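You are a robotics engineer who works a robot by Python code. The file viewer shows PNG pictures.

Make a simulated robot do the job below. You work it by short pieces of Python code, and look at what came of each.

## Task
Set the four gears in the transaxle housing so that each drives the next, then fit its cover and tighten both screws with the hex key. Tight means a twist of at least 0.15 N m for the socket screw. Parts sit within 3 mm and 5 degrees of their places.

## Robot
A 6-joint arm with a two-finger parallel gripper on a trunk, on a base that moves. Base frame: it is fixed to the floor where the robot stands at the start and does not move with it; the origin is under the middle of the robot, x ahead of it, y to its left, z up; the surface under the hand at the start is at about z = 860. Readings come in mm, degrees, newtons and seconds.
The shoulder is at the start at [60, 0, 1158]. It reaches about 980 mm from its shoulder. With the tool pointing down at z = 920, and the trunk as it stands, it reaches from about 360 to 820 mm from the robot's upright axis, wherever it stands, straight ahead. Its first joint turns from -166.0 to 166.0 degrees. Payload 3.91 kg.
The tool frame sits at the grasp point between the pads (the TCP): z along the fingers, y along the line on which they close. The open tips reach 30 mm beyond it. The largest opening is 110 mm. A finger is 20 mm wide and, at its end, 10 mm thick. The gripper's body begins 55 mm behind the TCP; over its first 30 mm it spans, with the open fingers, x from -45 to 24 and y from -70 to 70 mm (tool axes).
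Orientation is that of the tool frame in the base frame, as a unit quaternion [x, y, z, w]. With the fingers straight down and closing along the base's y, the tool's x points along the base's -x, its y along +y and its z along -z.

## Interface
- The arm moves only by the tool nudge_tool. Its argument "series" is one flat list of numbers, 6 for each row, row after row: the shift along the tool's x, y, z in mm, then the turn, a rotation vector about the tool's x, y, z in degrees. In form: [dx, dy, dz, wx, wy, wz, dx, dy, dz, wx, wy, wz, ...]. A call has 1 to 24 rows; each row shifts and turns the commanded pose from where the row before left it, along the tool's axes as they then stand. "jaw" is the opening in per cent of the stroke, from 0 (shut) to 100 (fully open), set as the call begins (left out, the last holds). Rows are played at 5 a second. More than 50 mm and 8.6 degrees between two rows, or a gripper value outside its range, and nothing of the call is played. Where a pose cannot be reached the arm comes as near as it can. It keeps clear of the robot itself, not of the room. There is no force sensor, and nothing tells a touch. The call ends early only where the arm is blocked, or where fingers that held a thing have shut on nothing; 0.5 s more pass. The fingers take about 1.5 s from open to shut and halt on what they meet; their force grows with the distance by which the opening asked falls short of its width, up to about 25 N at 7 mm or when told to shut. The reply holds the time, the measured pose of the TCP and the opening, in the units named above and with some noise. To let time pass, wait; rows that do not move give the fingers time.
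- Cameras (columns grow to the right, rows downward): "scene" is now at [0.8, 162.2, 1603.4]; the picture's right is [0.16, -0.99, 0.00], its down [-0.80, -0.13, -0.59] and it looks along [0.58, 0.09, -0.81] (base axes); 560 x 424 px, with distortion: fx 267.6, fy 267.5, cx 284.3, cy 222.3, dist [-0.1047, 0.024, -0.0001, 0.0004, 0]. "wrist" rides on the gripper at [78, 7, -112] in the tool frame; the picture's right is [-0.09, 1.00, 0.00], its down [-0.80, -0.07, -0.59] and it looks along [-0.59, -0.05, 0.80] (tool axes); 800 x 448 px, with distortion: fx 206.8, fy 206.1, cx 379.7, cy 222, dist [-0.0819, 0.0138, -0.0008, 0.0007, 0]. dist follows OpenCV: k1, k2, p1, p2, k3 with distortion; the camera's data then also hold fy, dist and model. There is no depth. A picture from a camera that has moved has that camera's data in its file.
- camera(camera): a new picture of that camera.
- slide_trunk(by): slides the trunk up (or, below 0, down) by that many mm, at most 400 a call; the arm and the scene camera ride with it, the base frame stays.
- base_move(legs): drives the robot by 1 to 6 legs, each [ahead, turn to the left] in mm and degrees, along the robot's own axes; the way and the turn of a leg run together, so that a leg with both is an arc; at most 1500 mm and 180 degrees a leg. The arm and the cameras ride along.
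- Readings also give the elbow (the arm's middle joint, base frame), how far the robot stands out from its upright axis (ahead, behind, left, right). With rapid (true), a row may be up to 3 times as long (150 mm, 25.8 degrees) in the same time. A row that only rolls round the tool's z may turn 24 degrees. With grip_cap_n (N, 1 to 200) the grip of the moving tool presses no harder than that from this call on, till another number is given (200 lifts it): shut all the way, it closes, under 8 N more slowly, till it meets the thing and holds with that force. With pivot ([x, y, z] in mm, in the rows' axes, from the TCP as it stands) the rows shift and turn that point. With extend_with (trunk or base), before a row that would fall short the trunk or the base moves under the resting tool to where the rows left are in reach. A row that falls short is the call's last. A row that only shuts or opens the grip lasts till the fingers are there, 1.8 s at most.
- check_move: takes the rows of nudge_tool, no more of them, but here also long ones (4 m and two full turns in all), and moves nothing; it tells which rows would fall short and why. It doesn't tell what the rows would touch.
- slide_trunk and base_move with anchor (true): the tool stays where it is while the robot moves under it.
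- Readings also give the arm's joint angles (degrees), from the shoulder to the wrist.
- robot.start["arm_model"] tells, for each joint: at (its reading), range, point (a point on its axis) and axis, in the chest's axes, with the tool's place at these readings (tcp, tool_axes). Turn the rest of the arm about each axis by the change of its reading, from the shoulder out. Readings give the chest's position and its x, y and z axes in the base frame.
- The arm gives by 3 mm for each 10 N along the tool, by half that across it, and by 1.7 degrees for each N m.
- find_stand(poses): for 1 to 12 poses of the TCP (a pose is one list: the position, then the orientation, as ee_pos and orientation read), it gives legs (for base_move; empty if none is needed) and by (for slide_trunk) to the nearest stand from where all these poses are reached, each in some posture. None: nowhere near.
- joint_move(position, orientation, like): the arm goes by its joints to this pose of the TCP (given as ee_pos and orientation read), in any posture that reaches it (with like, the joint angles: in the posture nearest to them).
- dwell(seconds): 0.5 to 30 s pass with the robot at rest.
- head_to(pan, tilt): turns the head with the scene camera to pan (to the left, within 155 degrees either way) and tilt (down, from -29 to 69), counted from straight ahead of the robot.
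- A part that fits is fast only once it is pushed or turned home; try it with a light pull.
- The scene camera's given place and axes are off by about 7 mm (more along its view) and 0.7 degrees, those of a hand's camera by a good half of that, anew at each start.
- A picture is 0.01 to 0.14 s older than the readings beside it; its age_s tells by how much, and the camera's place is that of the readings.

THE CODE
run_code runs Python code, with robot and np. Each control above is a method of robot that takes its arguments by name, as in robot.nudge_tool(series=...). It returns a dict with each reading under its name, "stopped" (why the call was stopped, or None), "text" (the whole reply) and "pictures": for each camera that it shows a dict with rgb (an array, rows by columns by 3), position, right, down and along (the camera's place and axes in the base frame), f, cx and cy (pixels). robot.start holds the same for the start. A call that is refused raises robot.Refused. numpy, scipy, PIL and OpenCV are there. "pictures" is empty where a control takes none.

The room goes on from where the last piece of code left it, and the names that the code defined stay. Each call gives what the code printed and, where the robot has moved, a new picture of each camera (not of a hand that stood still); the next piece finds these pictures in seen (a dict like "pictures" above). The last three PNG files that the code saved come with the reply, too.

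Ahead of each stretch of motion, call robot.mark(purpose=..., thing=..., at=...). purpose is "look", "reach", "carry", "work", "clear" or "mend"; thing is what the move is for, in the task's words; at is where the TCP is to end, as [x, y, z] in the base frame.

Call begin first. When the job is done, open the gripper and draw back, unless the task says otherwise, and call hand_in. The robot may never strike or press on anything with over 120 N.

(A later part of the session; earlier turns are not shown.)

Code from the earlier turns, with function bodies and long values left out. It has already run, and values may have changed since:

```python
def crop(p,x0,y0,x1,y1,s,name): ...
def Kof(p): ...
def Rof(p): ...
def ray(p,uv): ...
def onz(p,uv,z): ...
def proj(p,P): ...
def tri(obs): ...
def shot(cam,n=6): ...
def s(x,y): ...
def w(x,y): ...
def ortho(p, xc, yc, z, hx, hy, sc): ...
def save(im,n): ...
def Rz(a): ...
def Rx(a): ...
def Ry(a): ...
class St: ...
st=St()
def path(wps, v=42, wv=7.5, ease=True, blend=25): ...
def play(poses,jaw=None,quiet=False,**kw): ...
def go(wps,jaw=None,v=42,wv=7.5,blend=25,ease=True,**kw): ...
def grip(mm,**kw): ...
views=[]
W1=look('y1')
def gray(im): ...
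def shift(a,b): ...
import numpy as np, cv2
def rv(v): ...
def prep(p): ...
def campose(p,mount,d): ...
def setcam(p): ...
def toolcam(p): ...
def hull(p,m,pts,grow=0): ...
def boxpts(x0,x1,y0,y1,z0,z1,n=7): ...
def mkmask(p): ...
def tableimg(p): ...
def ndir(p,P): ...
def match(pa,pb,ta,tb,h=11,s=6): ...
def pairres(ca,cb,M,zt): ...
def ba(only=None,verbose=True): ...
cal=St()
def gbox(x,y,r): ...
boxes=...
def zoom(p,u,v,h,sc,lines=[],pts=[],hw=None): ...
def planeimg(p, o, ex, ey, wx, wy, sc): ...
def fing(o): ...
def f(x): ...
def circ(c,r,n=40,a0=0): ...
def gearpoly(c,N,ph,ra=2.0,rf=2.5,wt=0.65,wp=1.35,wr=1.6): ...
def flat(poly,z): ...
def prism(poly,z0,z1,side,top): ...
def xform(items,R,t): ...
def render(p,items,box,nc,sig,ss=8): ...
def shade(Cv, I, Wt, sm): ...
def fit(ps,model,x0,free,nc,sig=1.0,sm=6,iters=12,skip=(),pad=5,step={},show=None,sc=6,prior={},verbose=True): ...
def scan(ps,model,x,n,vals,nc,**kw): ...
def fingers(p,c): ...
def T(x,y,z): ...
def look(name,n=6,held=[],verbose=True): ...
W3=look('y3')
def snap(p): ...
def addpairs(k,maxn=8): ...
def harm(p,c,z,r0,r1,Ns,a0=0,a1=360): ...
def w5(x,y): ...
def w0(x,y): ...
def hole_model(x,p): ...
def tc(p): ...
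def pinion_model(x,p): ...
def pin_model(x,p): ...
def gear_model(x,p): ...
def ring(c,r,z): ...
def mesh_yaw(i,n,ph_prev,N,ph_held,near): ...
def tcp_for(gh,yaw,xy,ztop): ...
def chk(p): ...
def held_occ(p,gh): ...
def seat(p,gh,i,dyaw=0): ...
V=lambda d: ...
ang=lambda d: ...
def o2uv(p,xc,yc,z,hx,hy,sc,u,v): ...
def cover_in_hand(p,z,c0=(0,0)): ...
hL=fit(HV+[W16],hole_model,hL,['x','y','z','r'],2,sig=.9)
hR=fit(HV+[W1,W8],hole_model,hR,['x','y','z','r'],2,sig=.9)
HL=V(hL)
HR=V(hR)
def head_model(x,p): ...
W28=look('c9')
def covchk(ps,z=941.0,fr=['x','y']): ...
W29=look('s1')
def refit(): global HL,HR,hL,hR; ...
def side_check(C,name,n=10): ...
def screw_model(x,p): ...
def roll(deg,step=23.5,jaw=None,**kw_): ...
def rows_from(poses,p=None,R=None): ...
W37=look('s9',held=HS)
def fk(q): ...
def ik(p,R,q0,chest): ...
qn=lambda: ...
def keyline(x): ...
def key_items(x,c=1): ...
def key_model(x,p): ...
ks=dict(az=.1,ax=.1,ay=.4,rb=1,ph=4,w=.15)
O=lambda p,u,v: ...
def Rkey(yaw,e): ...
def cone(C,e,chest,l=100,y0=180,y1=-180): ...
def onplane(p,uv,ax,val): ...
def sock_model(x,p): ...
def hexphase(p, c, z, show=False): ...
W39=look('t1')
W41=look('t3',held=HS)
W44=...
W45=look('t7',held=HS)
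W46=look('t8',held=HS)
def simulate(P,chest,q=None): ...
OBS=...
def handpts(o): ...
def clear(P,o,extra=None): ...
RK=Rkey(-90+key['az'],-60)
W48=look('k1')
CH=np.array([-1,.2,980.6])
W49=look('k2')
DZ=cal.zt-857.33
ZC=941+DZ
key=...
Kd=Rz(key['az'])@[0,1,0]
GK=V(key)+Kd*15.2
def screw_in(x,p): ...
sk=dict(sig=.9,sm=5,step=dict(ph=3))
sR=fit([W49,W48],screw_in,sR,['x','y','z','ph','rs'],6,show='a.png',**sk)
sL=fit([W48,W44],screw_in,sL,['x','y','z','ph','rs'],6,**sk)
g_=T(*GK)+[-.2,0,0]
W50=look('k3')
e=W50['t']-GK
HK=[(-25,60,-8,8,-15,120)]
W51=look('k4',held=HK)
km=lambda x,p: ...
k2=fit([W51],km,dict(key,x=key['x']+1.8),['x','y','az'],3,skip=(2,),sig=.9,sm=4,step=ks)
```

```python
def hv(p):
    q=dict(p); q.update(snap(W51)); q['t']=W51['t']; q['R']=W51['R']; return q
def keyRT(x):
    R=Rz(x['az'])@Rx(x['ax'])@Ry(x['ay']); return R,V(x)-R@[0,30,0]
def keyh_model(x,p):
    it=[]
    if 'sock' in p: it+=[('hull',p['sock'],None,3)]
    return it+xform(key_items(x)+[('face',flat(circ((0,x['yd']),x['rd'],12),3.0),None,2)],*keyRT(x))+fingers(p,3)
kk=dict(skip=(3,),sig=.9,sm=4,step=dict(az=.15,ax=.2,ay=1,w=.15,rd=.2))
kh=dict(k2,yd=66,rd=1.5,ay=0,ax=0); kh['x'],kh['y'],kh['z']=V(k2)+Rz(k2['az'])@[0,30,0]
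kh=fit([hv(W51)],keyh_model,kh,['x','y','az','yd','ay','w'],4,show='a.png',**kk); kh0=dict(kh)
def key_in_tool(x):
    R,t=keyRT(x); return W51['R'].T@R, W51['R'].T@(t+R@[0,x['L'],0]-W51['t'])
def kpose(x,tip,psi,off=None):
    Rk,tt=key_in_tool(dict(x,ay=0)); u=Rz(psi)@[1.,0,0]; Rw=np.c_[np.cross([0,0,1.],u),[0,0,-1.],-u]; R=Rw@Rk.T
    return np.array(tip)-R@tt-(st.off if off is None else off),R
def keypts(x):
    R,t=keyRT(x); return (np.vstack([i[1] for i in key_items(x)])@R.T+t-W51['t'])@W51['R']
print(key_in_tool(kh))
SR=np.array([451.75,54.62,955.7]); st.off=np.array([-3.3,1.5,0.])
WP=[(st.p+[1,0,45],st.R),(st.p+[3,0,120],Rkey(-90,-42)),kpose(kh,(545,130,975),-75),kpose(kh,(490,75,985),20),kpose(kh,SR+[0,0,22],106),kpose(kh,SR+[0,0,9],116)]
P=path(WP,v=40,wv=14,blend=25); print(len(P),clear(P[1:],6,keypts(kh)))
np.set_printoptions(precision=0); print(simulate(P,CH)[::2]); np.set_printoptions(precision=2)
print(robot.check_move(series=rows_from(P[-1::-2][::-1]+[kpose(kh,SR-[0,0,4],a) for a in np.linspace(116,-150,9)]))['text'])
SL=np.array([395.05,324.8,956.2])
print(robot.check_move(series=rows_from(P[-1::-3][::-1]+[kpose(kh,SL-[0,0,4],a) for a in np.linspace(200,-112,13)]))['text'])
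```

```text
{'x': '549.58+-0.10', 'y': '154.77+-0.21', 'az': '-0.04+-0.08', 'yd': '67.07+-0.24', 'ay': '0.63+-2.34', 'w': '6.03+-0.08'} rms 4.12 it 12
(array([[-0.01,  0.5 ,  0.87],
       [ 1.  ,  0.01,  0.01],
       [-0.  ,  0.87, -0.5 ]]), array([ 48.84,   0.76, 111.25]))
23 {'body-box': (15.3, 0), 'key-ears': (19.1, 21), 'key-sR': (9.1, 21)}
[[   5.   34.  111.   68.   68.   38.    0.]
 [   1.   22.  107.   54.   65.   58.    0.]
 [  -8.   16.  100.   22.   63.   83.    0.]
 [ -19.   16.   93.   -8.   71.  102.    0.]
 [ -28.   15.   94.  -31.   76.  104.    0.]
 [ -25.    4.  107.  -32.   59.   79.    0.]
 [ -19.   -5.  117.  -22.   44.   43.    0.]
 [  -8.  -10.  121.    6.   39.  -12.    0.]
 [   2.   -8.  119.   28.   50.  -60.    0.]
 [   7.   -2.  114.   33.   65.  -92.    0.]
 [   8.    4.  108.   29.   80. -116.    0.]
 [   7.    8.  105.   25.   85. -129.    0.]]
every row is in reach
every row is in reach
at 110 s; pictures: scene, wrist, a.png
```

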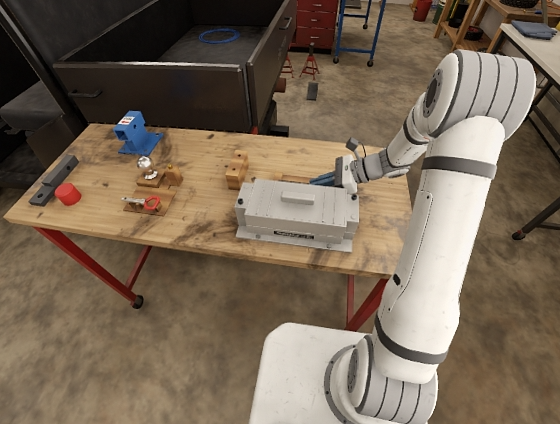

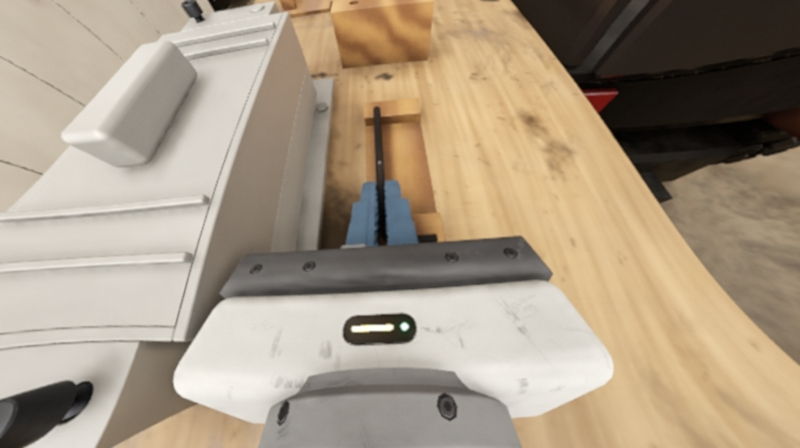

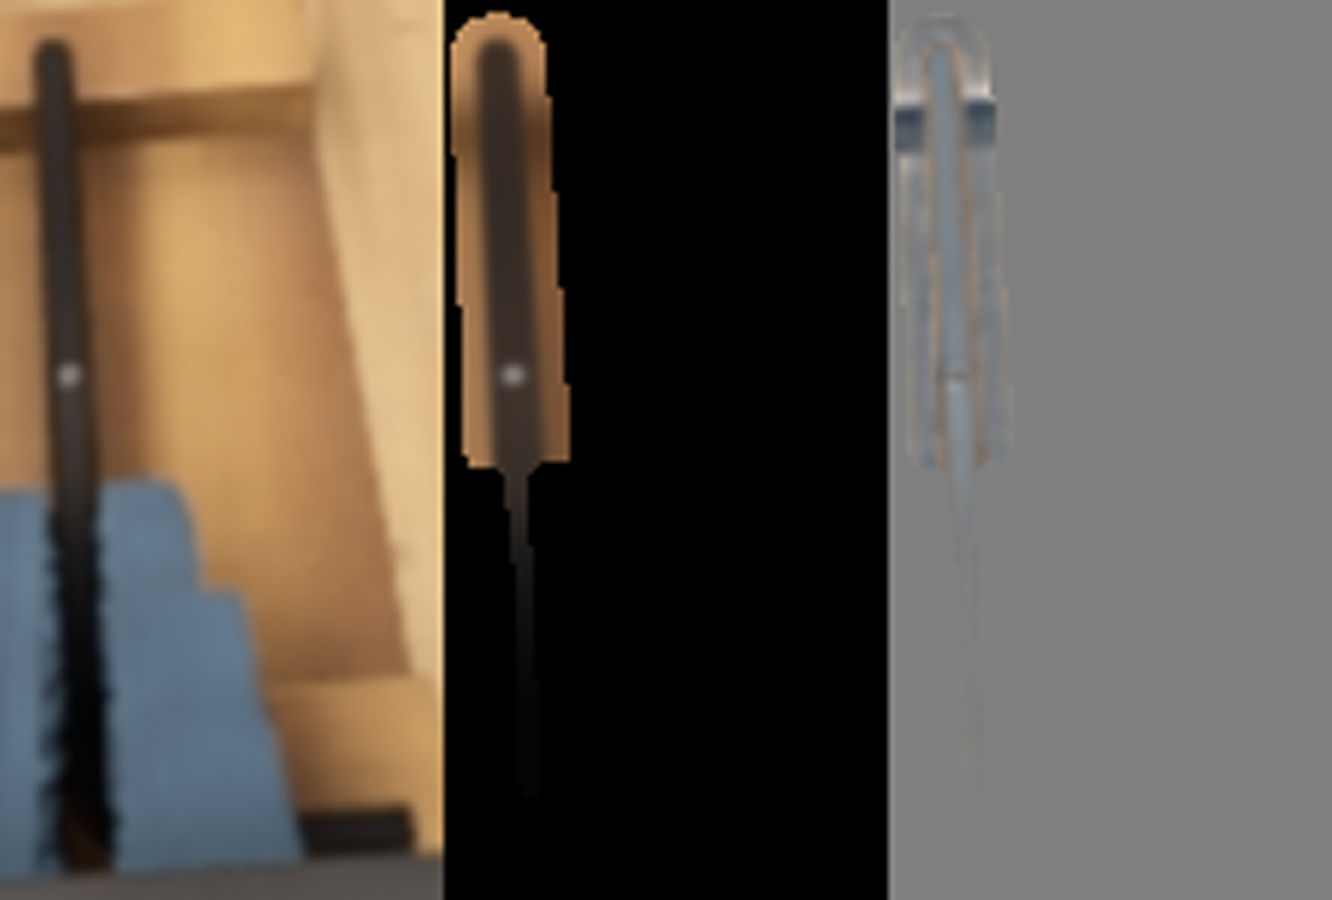

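```python
robot.mark(purpose='carry',thing='hex key',at=(P[-1][0]+st.off).tolist())
P=[(st.p+[0,0,6],st.R)]+P
r=play(P,rapid=True)
W52=look('r0',held=HK)
def tipw(p,x):
    Rk,tt=key_in_tool(x); return p['t']+p['R']@tt, p['R']@Rk[:,1]
print(tipw(W52,kh)[0]-SR,tipw(W52,kh)[1]*57.3)
def kview(ps,name): save(np.hstack([zoom(p,395,165,85,6,hw=50) for p in ps]),name)
def tipview(p,S,x,lines=True):
    t,L=tipw(p,x); return np.clip(zoom(p,378,108,20,14,[ring(S,6.5,S[2]),ring(S,3.7,S[2]),ring(t,3.2,t[2])] if lines else [],hw=16).astype(float),0,255)
kview([W51,W52],'a.png'); save(np.hstack([(tipview(W52,SR,kh,False)/255)**.6*255,tipview(W52,SR,kh)]),'b.png')
crop(shot('scene',6),315,130,400,225,10,'c.png')
```

```text
t 115.6 cmd [ 460.86   40.95 1085.45] err [-1.96  0.05  1.45] rot err [0.01 0.07 0.2 ] open 5.8 j [6.7, 7.5, 0.0, 105.2, 25.3, 85.0, -129.1] stopped None
52 r0 n 896 d [-0.53 -0.77  1.44  0.04  0.18  0.05] true-cmd [-1.84 -0.1   2.07] [0.13 0.16 0.36] [0.16 0.19 0.31]
[ 1.06 -1.36 11.12] [ -0.16   0.13 -57.3 ]
at 116 s; pictures: scene, wrist, a.png, b.png, c.png
```

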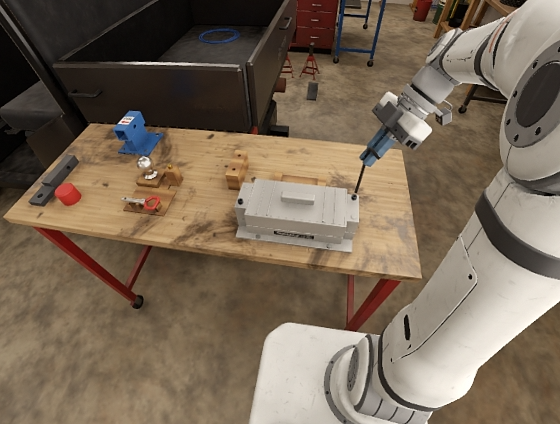

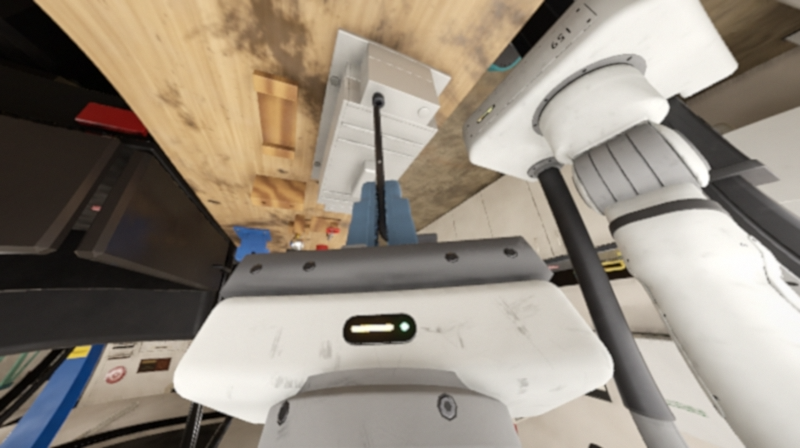

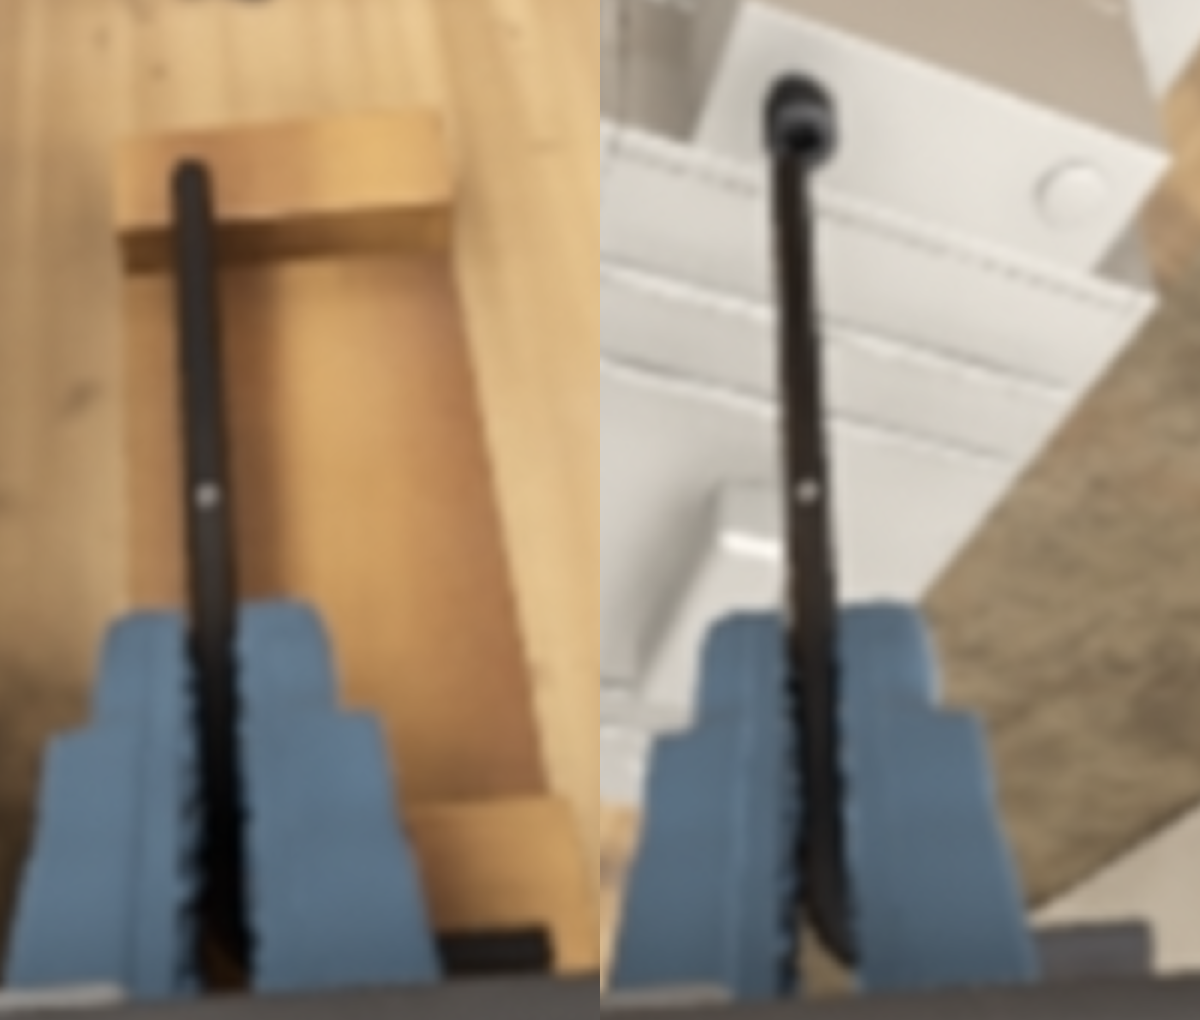

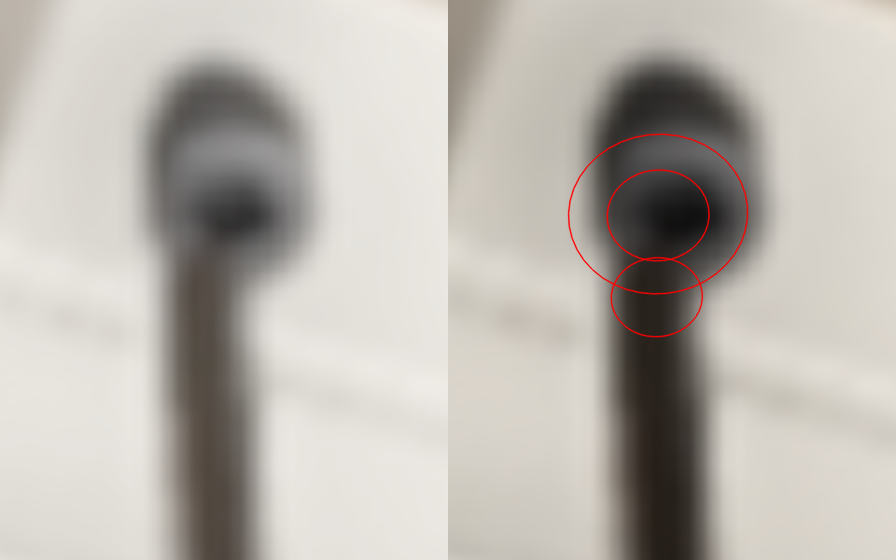

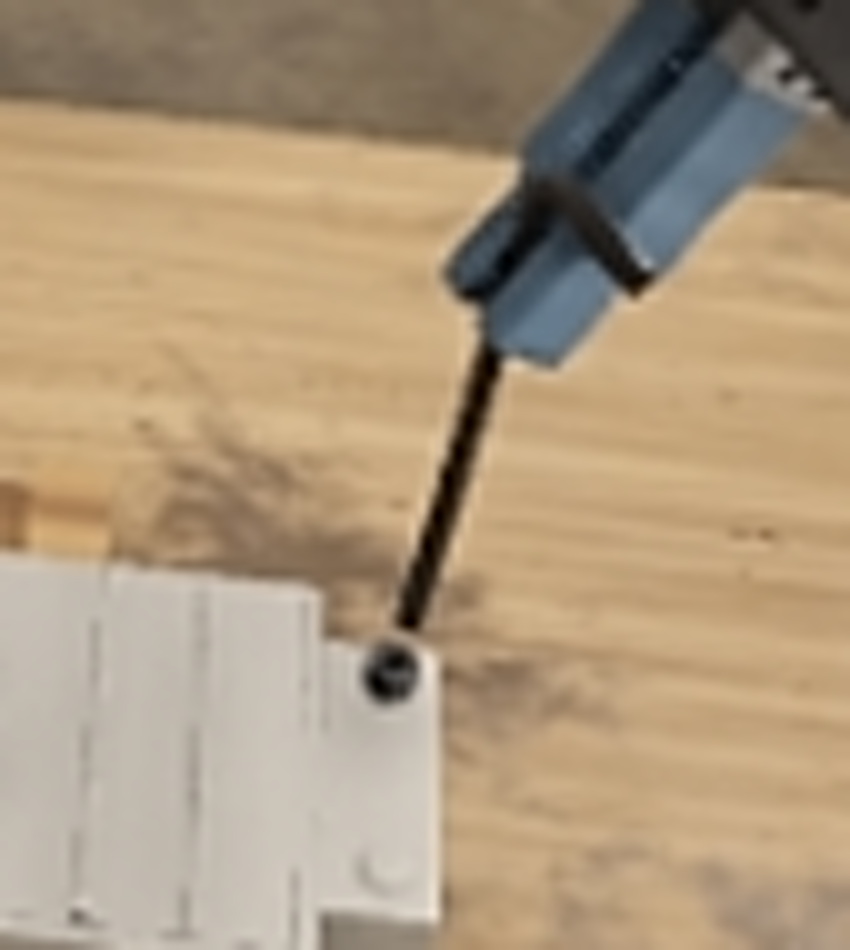

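```python
def lin(p,g=1.6): return dict(p,rgb=(np.asarray(p['rgb'],float)/255)**g*255)
def h2w(p):
    R=p['R']@W51['R'].T; return R,p['t']-R@W51['t']
def both_model(x,p):
    c=(x['sx'],x['sy']); z=x['sz']; it=[]
    if z-8>ZC+.3: it+=[('face',flat(circ(c,4.53),ZC),None,4),('side',flat(circ(c,4),ZC),flat(circ(c,4),z-8),4)]
    it+=prism(circ(c,6.5),z-8,z,4,5)+[('face',flat(circ(c,3.5),z),None,6)]
    h=p.get('hand',p); R,t=h2w(h); t=t+[x['kx'],x['ky'],0]; Rk,tk=keyRT(x); tip=R@(tk+Rk@[0,x['L'],0])+t
    xx=dict(x,L=x['L']-max(0,z-tip[2])); k=key_items(xx)
    if 'hand' in p: k=k[:4]
    else: k+=[('face',flat(circ((0,x['yd']),x['rd'],12),3.0),None,2)]
    return it+xform(xform(k,Rk,tk),R,t)+xform(fingers(h,3),np.eye(3),np.array([x['kx'],x['ky'],0]))
kb=dict(skip=(3,),sig=.9,sm=4,step=dict(az=.15,ax=.2,ay=1,w=.15,rd=.2))
kh0=fit([lin(hv(W51))],keyh_model,kh0,['x','y','az','yd','w'],4,**kk); kh0['ay']=0
def wmeas(p,x,S,show='a.png',extra=[],**pr):
    x=dict(x,sx=S[0],sy=S[1],sz=S[2],kx=0,ky=0)
    x=fit([lin(p)],both_model,x,['x','y','z','ax','az','ay','sx','sy']+extra,7,prior={**dict(x=.3,y=.3,z=.6,ax=.5,ay=5),**pr},show=show,iters=15,**kb)
    t,L=tipw(p,x); e=t-[x['sx'],x['sy'],x['sz']]; print('wrist: tip-socket',e,'lean',L[:2]*57.3); return x,e
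cal.soff=np.array([0,6.,0])
def smeas(p,x,show='b.png'):
    Sx=shot('scene',8); Sx={k:v for k,v in Sx.items() if k not in('all','replies')}; Sx['position']=Sx['position']-cal.soff; Sx['hand']=p; q=lin(Sx)
    S=np.array([x['sx'],x['sy'],x['sz']]); u,v=proj(Sx,S-[0,0,4])[0]; g=cv2.GaussianBlur(Sx['rgb'].mean(2),(0,0),1.3); u0,v0=int(u)-5,int(v)-5
    j=np.unravel_index(np.argmin(g[v0:v0+12,u0:u0+12]),(12,12)); d=onz(Sx,(u0+j[1],v0+j[0]),S[2]-4)-S; d[2]=0; q['position']=q['position']-d; cal.soff=cal.soff+d
    y=fit([q],both_model,x,['sx','sy','kx','ky'],7,skip=(3,),sig=.55,sm=3,show=show,sc=10,iters=20,step=dict(sx=.5,sy=.5,kx=.5,ky=.5))
    e=tipw(p,x)[0]+[y['kx'],y['ky'],0]-[y['sx'],y['sy'],y['sz']]; a=S-q['position']; a[2]=0; a/=np.linalg.norm(a); lat=np.array([-a[1],a[0],0])
    print('scene: tip-socket',e,'lateral',round(e@lat,2),'vs wrist',round((tipw(p,x)[0]-S)@lat,2)); return e
kh,e=wmeas(W52,dict(kh0,z=kh0['z']+.8),[450.5,54.3,955.6]); es=smeas(W52,kh); print({k:round(kh0[k],2) for k in ('x','y','z','ax','az','ay')})
```

```text
{'x': '549.57+-0.09', 'y': '154.87+-0.19', 'az': '-0.02+-0.07', 'yd': '66.94+-0.23', 'w': '6.26+-0.07'} rms 3.58 it 12
{'x': '549.54+-0.05', 'y': '154.93+-0.24', 'z': '875.03+-0.37', 'ax': '-0.70+-0.22', 'az': '0.15+-0.04', 'ay': '-24.14+-0.65', 'sx': '450.39+-0.07', 'sy': '54.35+-0.08'} rms 4.96 it 15
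wrist: tip-socket [ 2.53 -0.47 11.07] lean [-0.3   0.85]
{'sx': '450.87+-1.33', 'sy': '54.34+-0.76', 'kx': '-7.43+-2.83', 'ky': '2.05+-0.74'} rms 8.29 it 20
scene: tip-socket [-5.37  1.59 11.07] lateral 0.4 vs wrist 0.08
{'x': np.float64(549.57), 'y': np.float64(154.87), 'z': np.float64(874.22), 'ax': 0, 'az': np.float64(-0.02), 'ay': 0}
at 116 s; pictures: a.png, b.png
```

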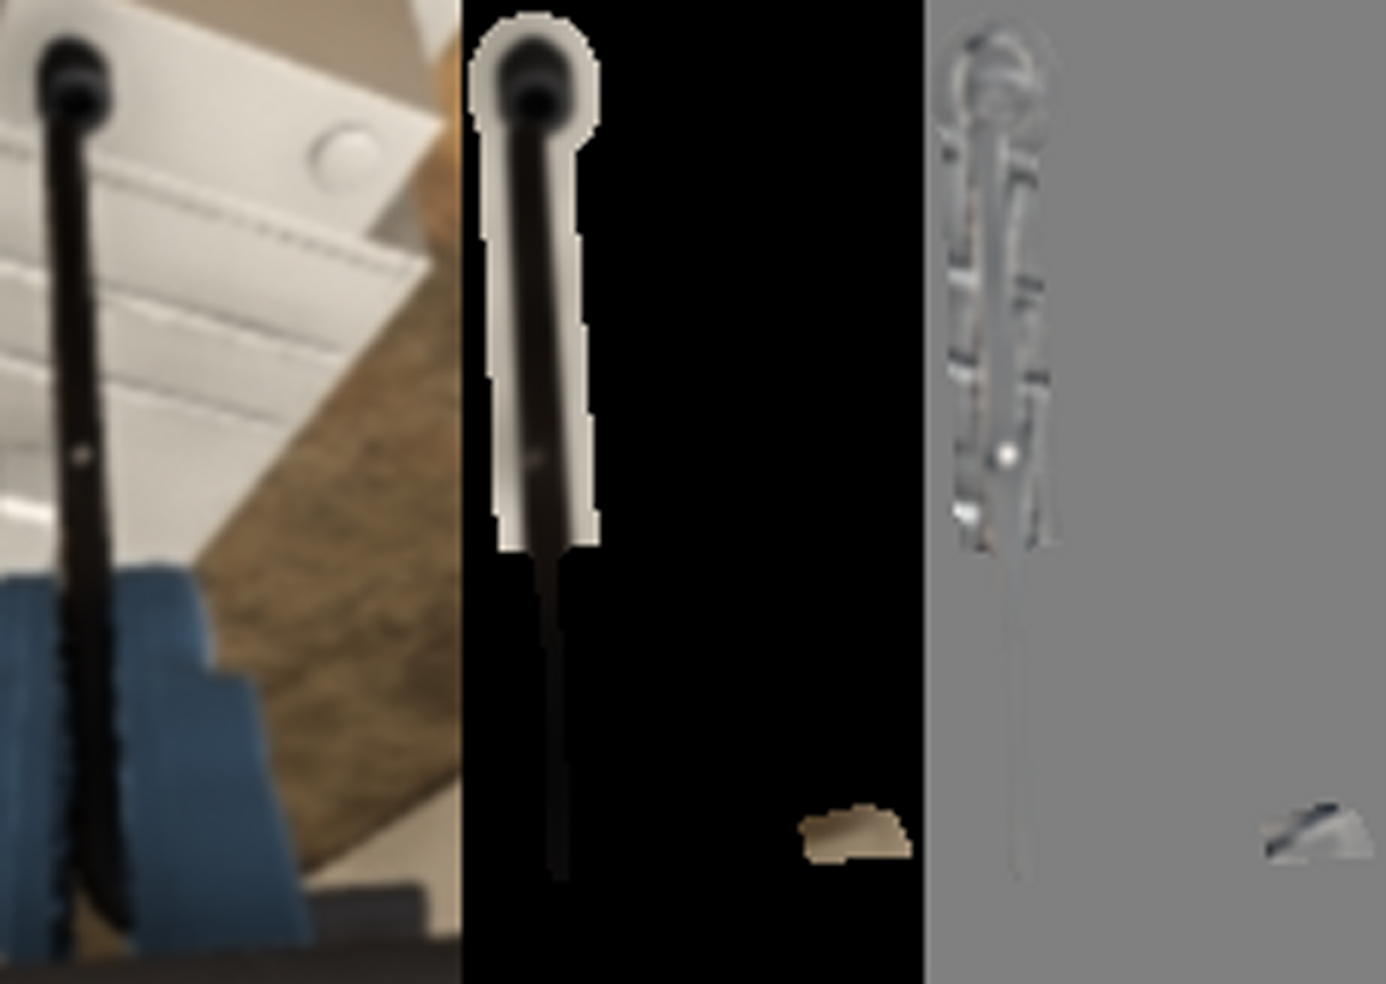

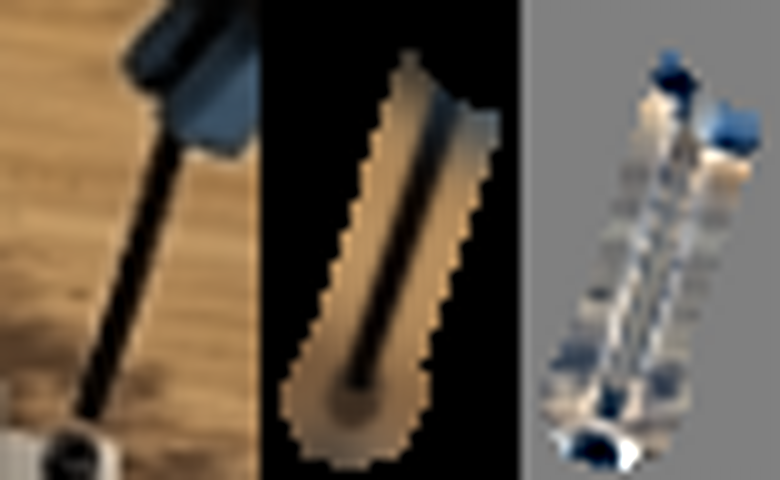

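```python
def both_model(x,p):
    c=(x['sx'],x['sy']); z=x['sz']; it=[]
    if z-8>ZC+.3: it+=[('face',flat(circ(c,4.53),ZC),None,4),('side',flat(circ(c,4),ZC),flat(circ(c,4),z-8),4)]
    sc_='hand' in p
    it+=prism(circ(c,6.5),z-8,z,4,4 if sc_ else 5)+([] if sc_ else [('face',flat(circ(c,3.5),z),None,6)])
    h=p.get('hand',p); R,t=h2w(h); t=t+[x['kx'],x['ky'],0]; Rk,tk=keyRT(x); tip=R@(tk+Rk@[0,x['L'],0])+t
    k=key_items(dict(x,L=x['L']-max(0,z-tip[2])))
    k=k[:2] if sc_ else k[:4]+[('face',flat(circ((0,x['yd']),x['rd'],12),3.0),None,2)]
    m=[(a,b,c_,3) for a,b,c_,_ in key_items(dict(x,w=22))[(2 if sc_ else 4):5]]
    return it+xform(xform(k+m,Rk,tk),R,t)
def wmeas(p,x,S,show='a.png',extra=[],free=['x','y','z','ax','az','ay','sx','sy'],**pr):
    x=dict(x,sx=S[0],sy=S[1],sz=S[2],kx=0,ky=0)
    x=fit([lin(p,1.3)],both_model,x,free+extra,7,prior={**dict(x=.3,y=.3,z=.6,ax=.5,ay=5),**pr},show=show,iters=15,sc=9,**kb)
    t,L=tipw(p,x); e=t-[x['sx'],x['sy'],x['sz']]; print('wrist: tip-socket',e,'lean',L[:2]*57.3); return x,e
def smeas(p,x,show='b.png',uv=None):
    Sx=shot('scene',8); Sx={k:v for k,v in Sx.items() if k not in('all','replies')}; S=np.array([x['sx'],x['sy'],x['sz']])
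    if uv is not None: cal.soff=onz(Sx,uv,S[2]-4)-(S-[0,0,4])
    Sx['position']=Sx['position']-cal.soff; Sx['hand']=p; q=lin(Sx,1.3)
    y=fit([q],both_model,dict(x,w=6.6),['sx','sy','kx','ky'],7,skip=(3,),sig=.5,sm=2.5,show=show,sc=14,iters=20,step=dict(sx=.5,sy=.5,kx=.5,ky=.5),prior=dict(sx=3,sy=3,kx=3,ky=3))
    e=tipw(p,x)[0]+[y['kx'],y['ky'],0]-[y['sx'],y['sy'],y['sz']]; a=S-q['position']; a[2]=0; a/=np.linalg.norm(a); lat=np.array([-a[1],a[0],0])
    print('scene: tip-socket',e,'lateral',round(e@lat,2),'vs wrist',round((tipw(p,x)[0]-S)@lat,2)); return e
kh,e=wmeas(W52,dict(kh0,z=kh0['z']+.8,w=6.1),[450.5,54.3,955.6]); es=smeas(W52,kh,uv=(353.65,197.05)); print(cal.soff)
```

```text
{'x': '549.51+-0.07', 'y': '154.85+-0.27', 'z': '874.64+-0.44', 'ax': '-0.39+-0.28', 'az': '0.11+-0.05', 'ay': '-25.02+-0.80', 'sx': '450.39+-0.07', 'sy': '54.38+-0.09'} rms 5.10 it 15
wrist: tip-socket [ 2.6  -0.69 11.15] lean [-0.19  0.55]
{'sx': '452.14+-0.47', 'sy': '54.17+-0.32', 'kx': '0.84+-0.82', 'ky': '-0.04+-0.28'} rms 8.00 it 8
scene: tip-socket [ 1.69 -0.52 11.15] lateral -0.15 vs wrist -0.12
[-7.39 10.83  0.  ]
at 116 s; pictures: a.png, b.png
```

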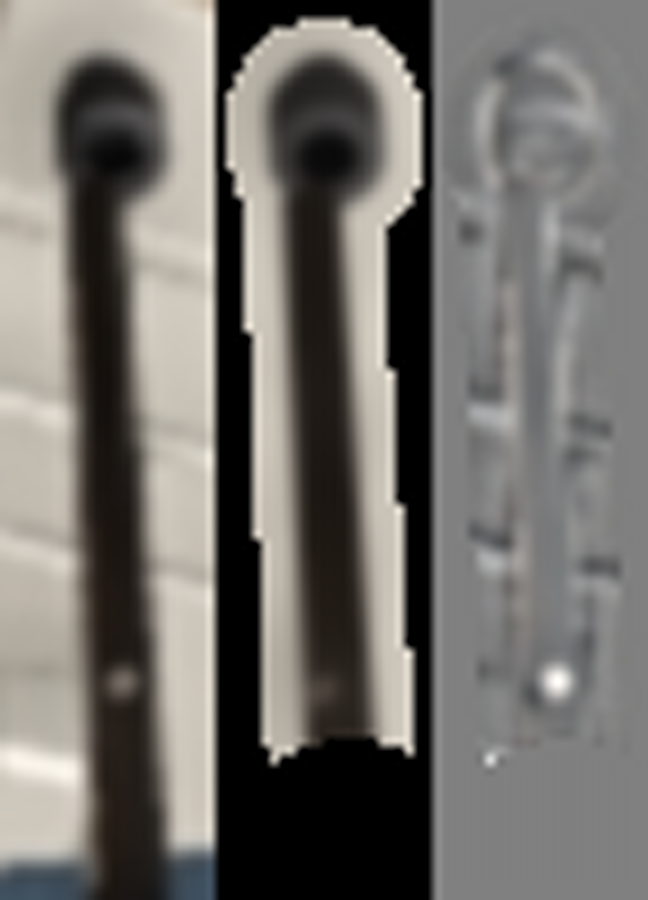

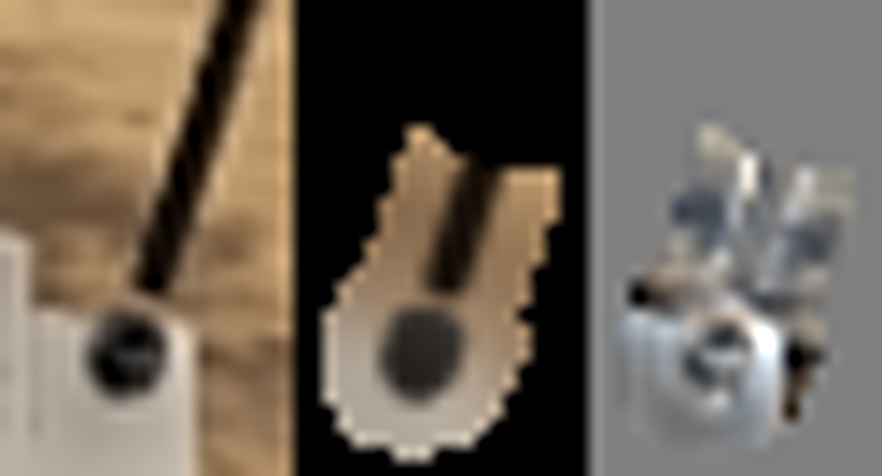

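```python
FR=['x','y','z','ax','az','w','sx','sy']
kh,e=wmeas(W52,dict(kh0,z=kh0['z']+.8,w=5.7),[450.5,54.3,955.6],free=FR,show=None)
SR=np.array([450.5,54.45,955.6])
robot.mark(purpose='carry',thing='hex key',at=(W52['t']-e-[0,0,4]).tolist())
c=-.7*(e+[2.6,-.71,0])/2; c[2]=0
r=play([(st.p+c+[0,0,-d],st.R) for d in (3,6,8)])
W53=look('r1',held=HK)
kh,e=wmeas(W53,kh,SR,free=FR,z=.3,ax=.2); es=smeas(W53,kh)
```

```text
{'x': '549.61+-0.06', 'y': '154.90+-0.26', 'z': '875.08+-0.35', 'ax': '-0.07+-0.27', 'az': '0.14+-0.05', 'w': '5.30+-0.04', 'sx': '450.38+-0.07', 'sy': '54.41+-0.08'} rms 4.81 it 15
wrist: tip-socket [ 3.01 -1.66 11.09] lean [-0.03  0.28]
t 116.7 cmd [ 458.9    41.78 1077.45] err [-3.5   0.92  1.85] rot err [0.12 0.04 0.12] open 5.8 j [6.6, 7.4, 0.0, 106.6, 25.5, 83.6, -129.5] stopped None
53 r1 n 989 d [-0.17 -0.33  0.4  -0.02  0.08  0.03] true-cmd [-2.41  0.1   1.96] [0.12 0.08 0.18] [0.13 0.1  0.1 ]
{'x': '549.67+-0.06', 'y': '154.90+-0.20', 'z': '875.10+-0.24', 'ax': '-0.09+-0.19', 'az': '0.19+-0.05', 'w': '5.29+-0.04', 'sx': '450.46+-0.07', 'sy': '54.25+-0.09'} rms 4.90 it 15
wrist: tip-socket [ 0.64 -0.46  2.97] lean [0.09 0.3 ]
{'sx': '452.45+-0.49', 'sy': '54.18+-0.35', 'kx': '-0.51+-2.17', 'ky': '1.03+-0.61'} rms 7.87 it 20
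scene: tip-socket [-1.86  0.64  2.97] lateral 0.23 vs wrist -0.31
at 117 s; pictures: scene, wrist, a.png, b.png
```

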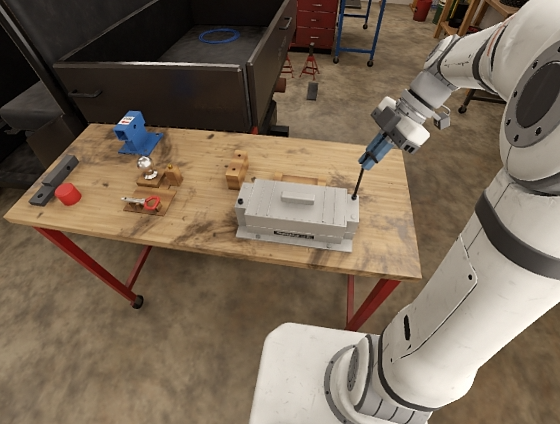

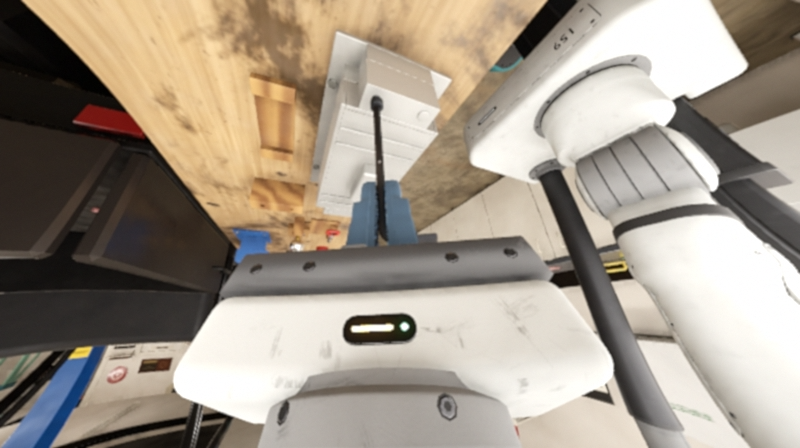

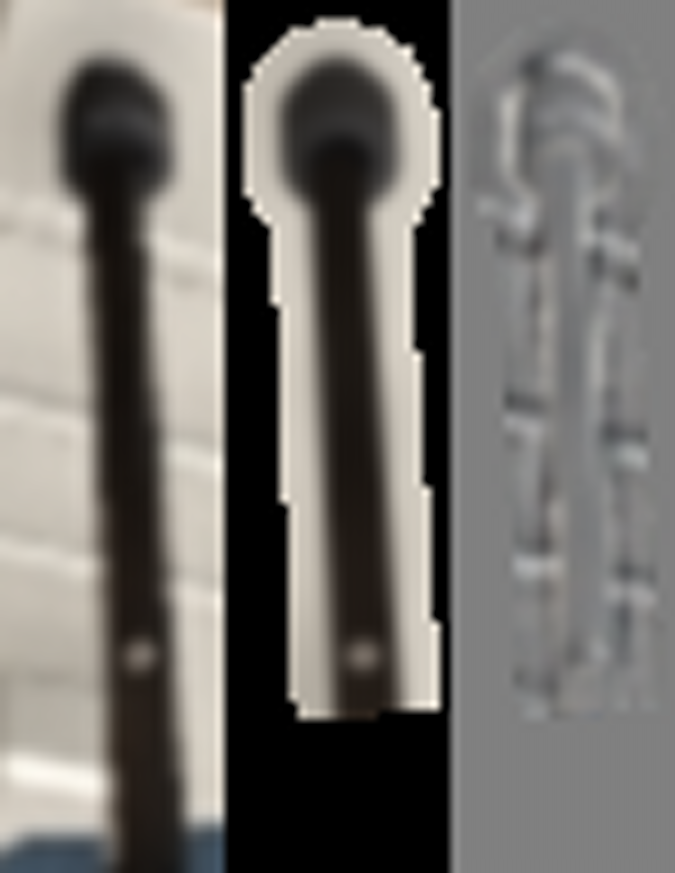

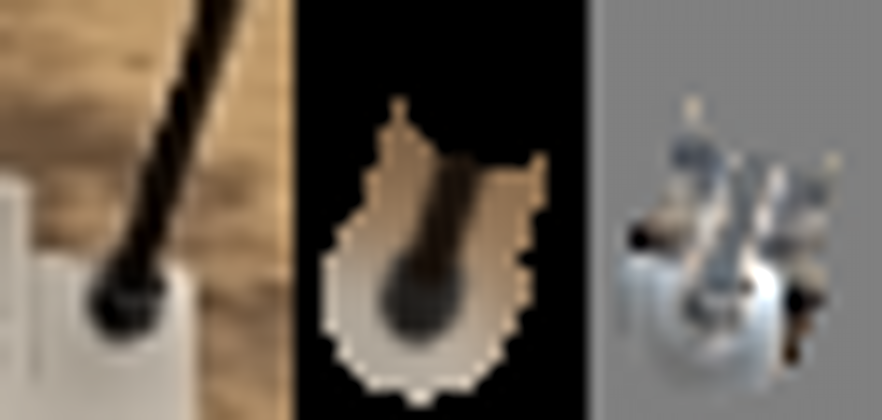

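```python
r=play([(st.p+[-.25,0,-d],st.R) for d in (2,4,6,8.5)])
W54=look('r2',held=HK)
kh,e=wmeas(W54,kh,SR,free=FR,z=.3,ax=.3); kview([W53,W54],'b.png')
```

```text
t 117.6 cmd [ 458.65   41.78 1068.95] err [-3.75  1.62  3.65] rot err [ 0.18 -0.    0.  ] open 5.8 j [6.6, 7.8, 0.0, 107.3, 25.6, 82.7, -130.0] stopped None
54 r2 n 1052 d [-0.61 -0.31  1.76 -0.    0.1   0.09] true-cmd [-2.51  0.06  3.94] [0.22 0.06 0.17] [0.11 0.08 0.07]
{'x': '549.58+-0.07', 'y': '154.94+-0.21', 'z': '875.10+-0.24', 'ax': '-0.25+-0.24', 'az': '0.03+-0.06', 'w': '5.28+-0.04', 'sx': '450.45+-0.06', 'sy': '54.26+-0.08'} rms 4.56 it 15
wrist: tip-socket [ 0.01 -0.11 -3.56] lean [-0.11  0.48]
at 118 s; pictures: scene, wrist, a.png, b.png
```

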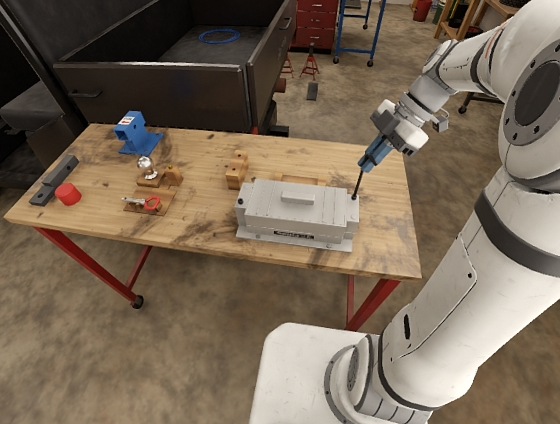

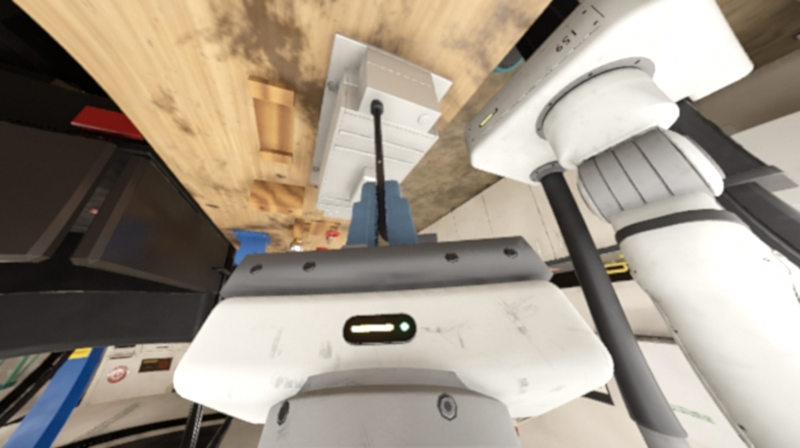

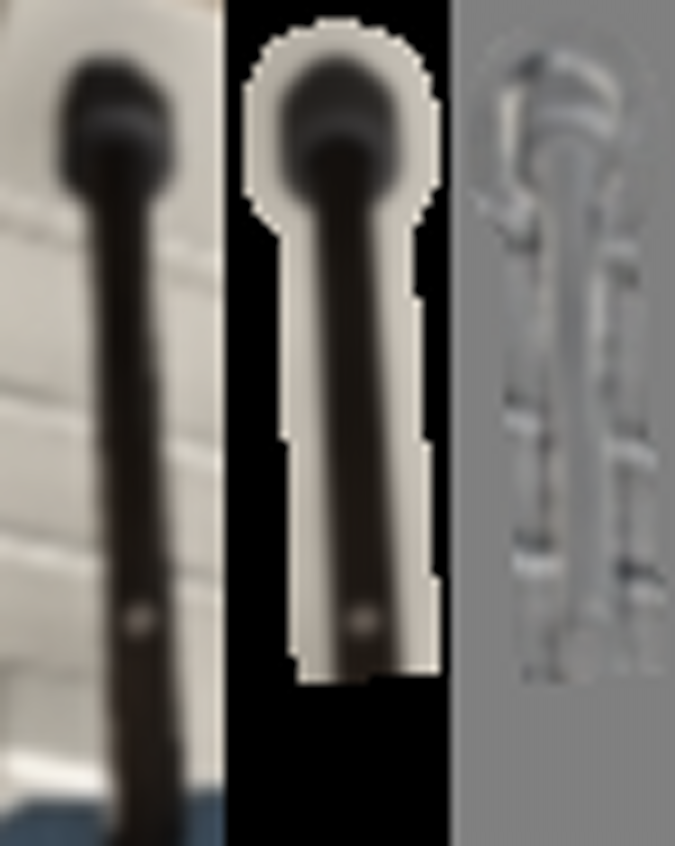

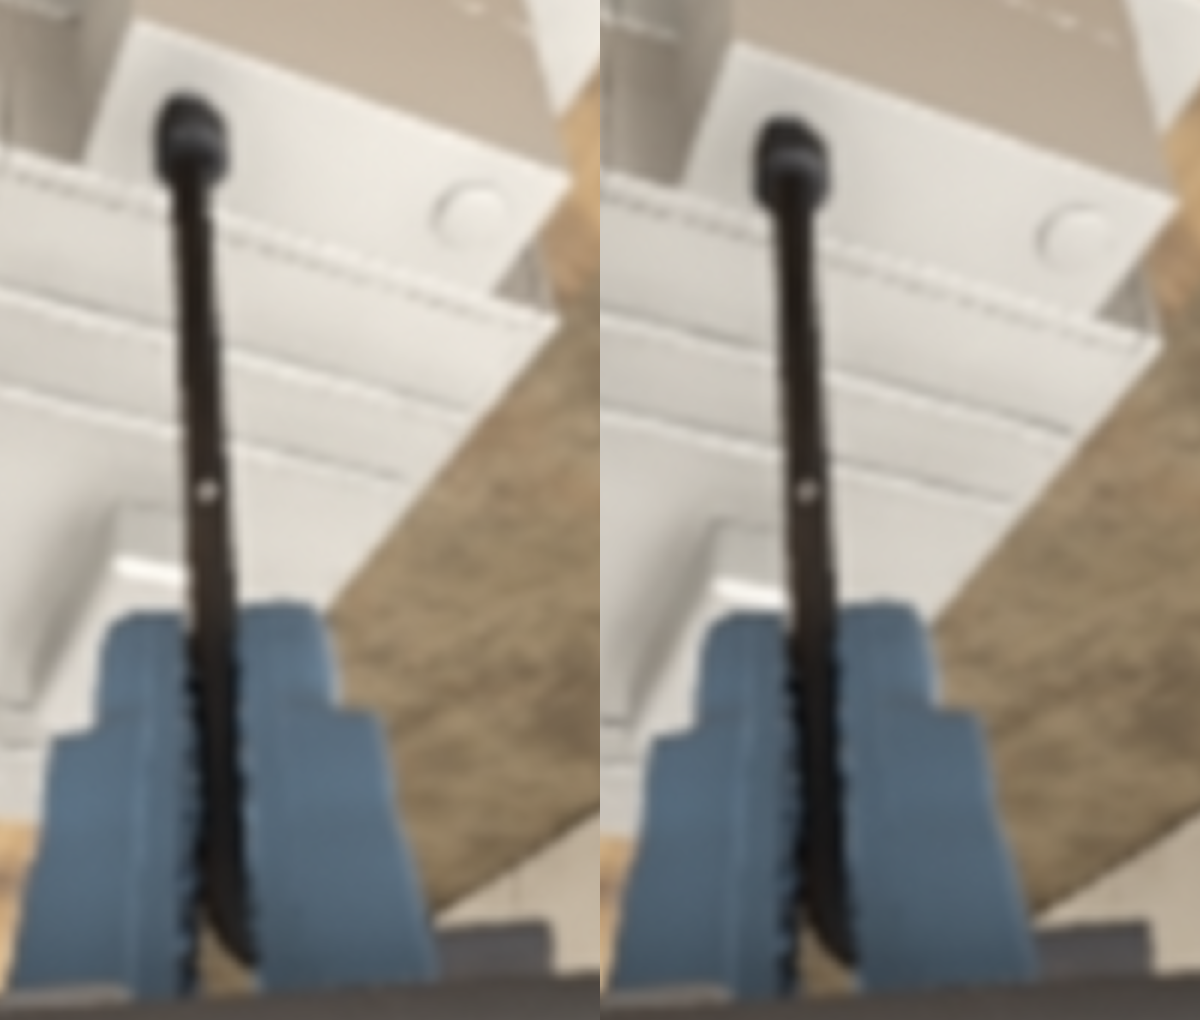

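```python
def orbit(deg,axis,dz=0,step=8.4,shift=(0,0,0),p=None,R=None):
    p=st.p.copy() if p is None else p; R=st.R.copy() if R is None else R
    n=int(np.ceil(abs(deg)/step+1)); w_=np.ones(n); w_[0]=w_[-1]=.5; f=np.cumsum(w_)/w_.sum(); A=np.array([axis[0],axis[1],0.])
    return [(A+Rz(deg*t)@(p-A)+t*(np.array(shift,float)+[0,0,dz]),Rz(deg*t)@R) for t in f]
def cmdtip(x): return st.p+st.R@key_in_tool(x)[1]
def psi(): return ang(st.R[:,2])
st.off=np.array([-3.1,1.0,1.5])
print(cmdtip(kh)+st.off-SR)
robot.mark(purpose='work',thing='right screw',at=W54['t'].tolist())
r=play(orbit(-120,SR-st.off,-.4))
W55=look('r3',held=HK)
kh,e=wmeas(W55,kh,SR-[0,0,.4],free=FR,z=.3,ax=.5); kview([W54,W55],'b.png'); print(psi(),cmdtip(kh)+st.off-SR)
```

```text
[-0.46  0.19 -6.06]
t 121.3 cmd [ 440.97   54.91 1068.55] err [-3.37  2.09  3.85] rot err [-0.27 -0.34 -0.06] open 5.8 j [-13.6, -14.9, 0.0, 131.0, -16.2, 36.0, 28.3] stopped None
55 r3 n 664 d [-0.87 -0.23 -0.02  0.05  0.1  -0.03] true-cmd [-3.13  1.89  3.08] [-0.26 -0.39  0.19] [0.13 0.2  0.2 ]
{'x': '549.61+-0.09', 'y': '155.11+-0.21', 'z': '875.13+-0.25', 'ax': '-0.69+-0.34', 'az': '0.25+-0.09', 'w': '5.49+-0.05', 'sx': '451.35+-0.09', 'sy': '54.94+-0.07'} rms 5.68 it 6
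wrist: tip-socket [ 1.09 -0.22 -4.55] lean [ 1.06 -0.59]
-4.8336088441101195 [ 1.16 -0.12 -6.63]
at 121 s; pictures: scene, wrist, a.png, b.png
```

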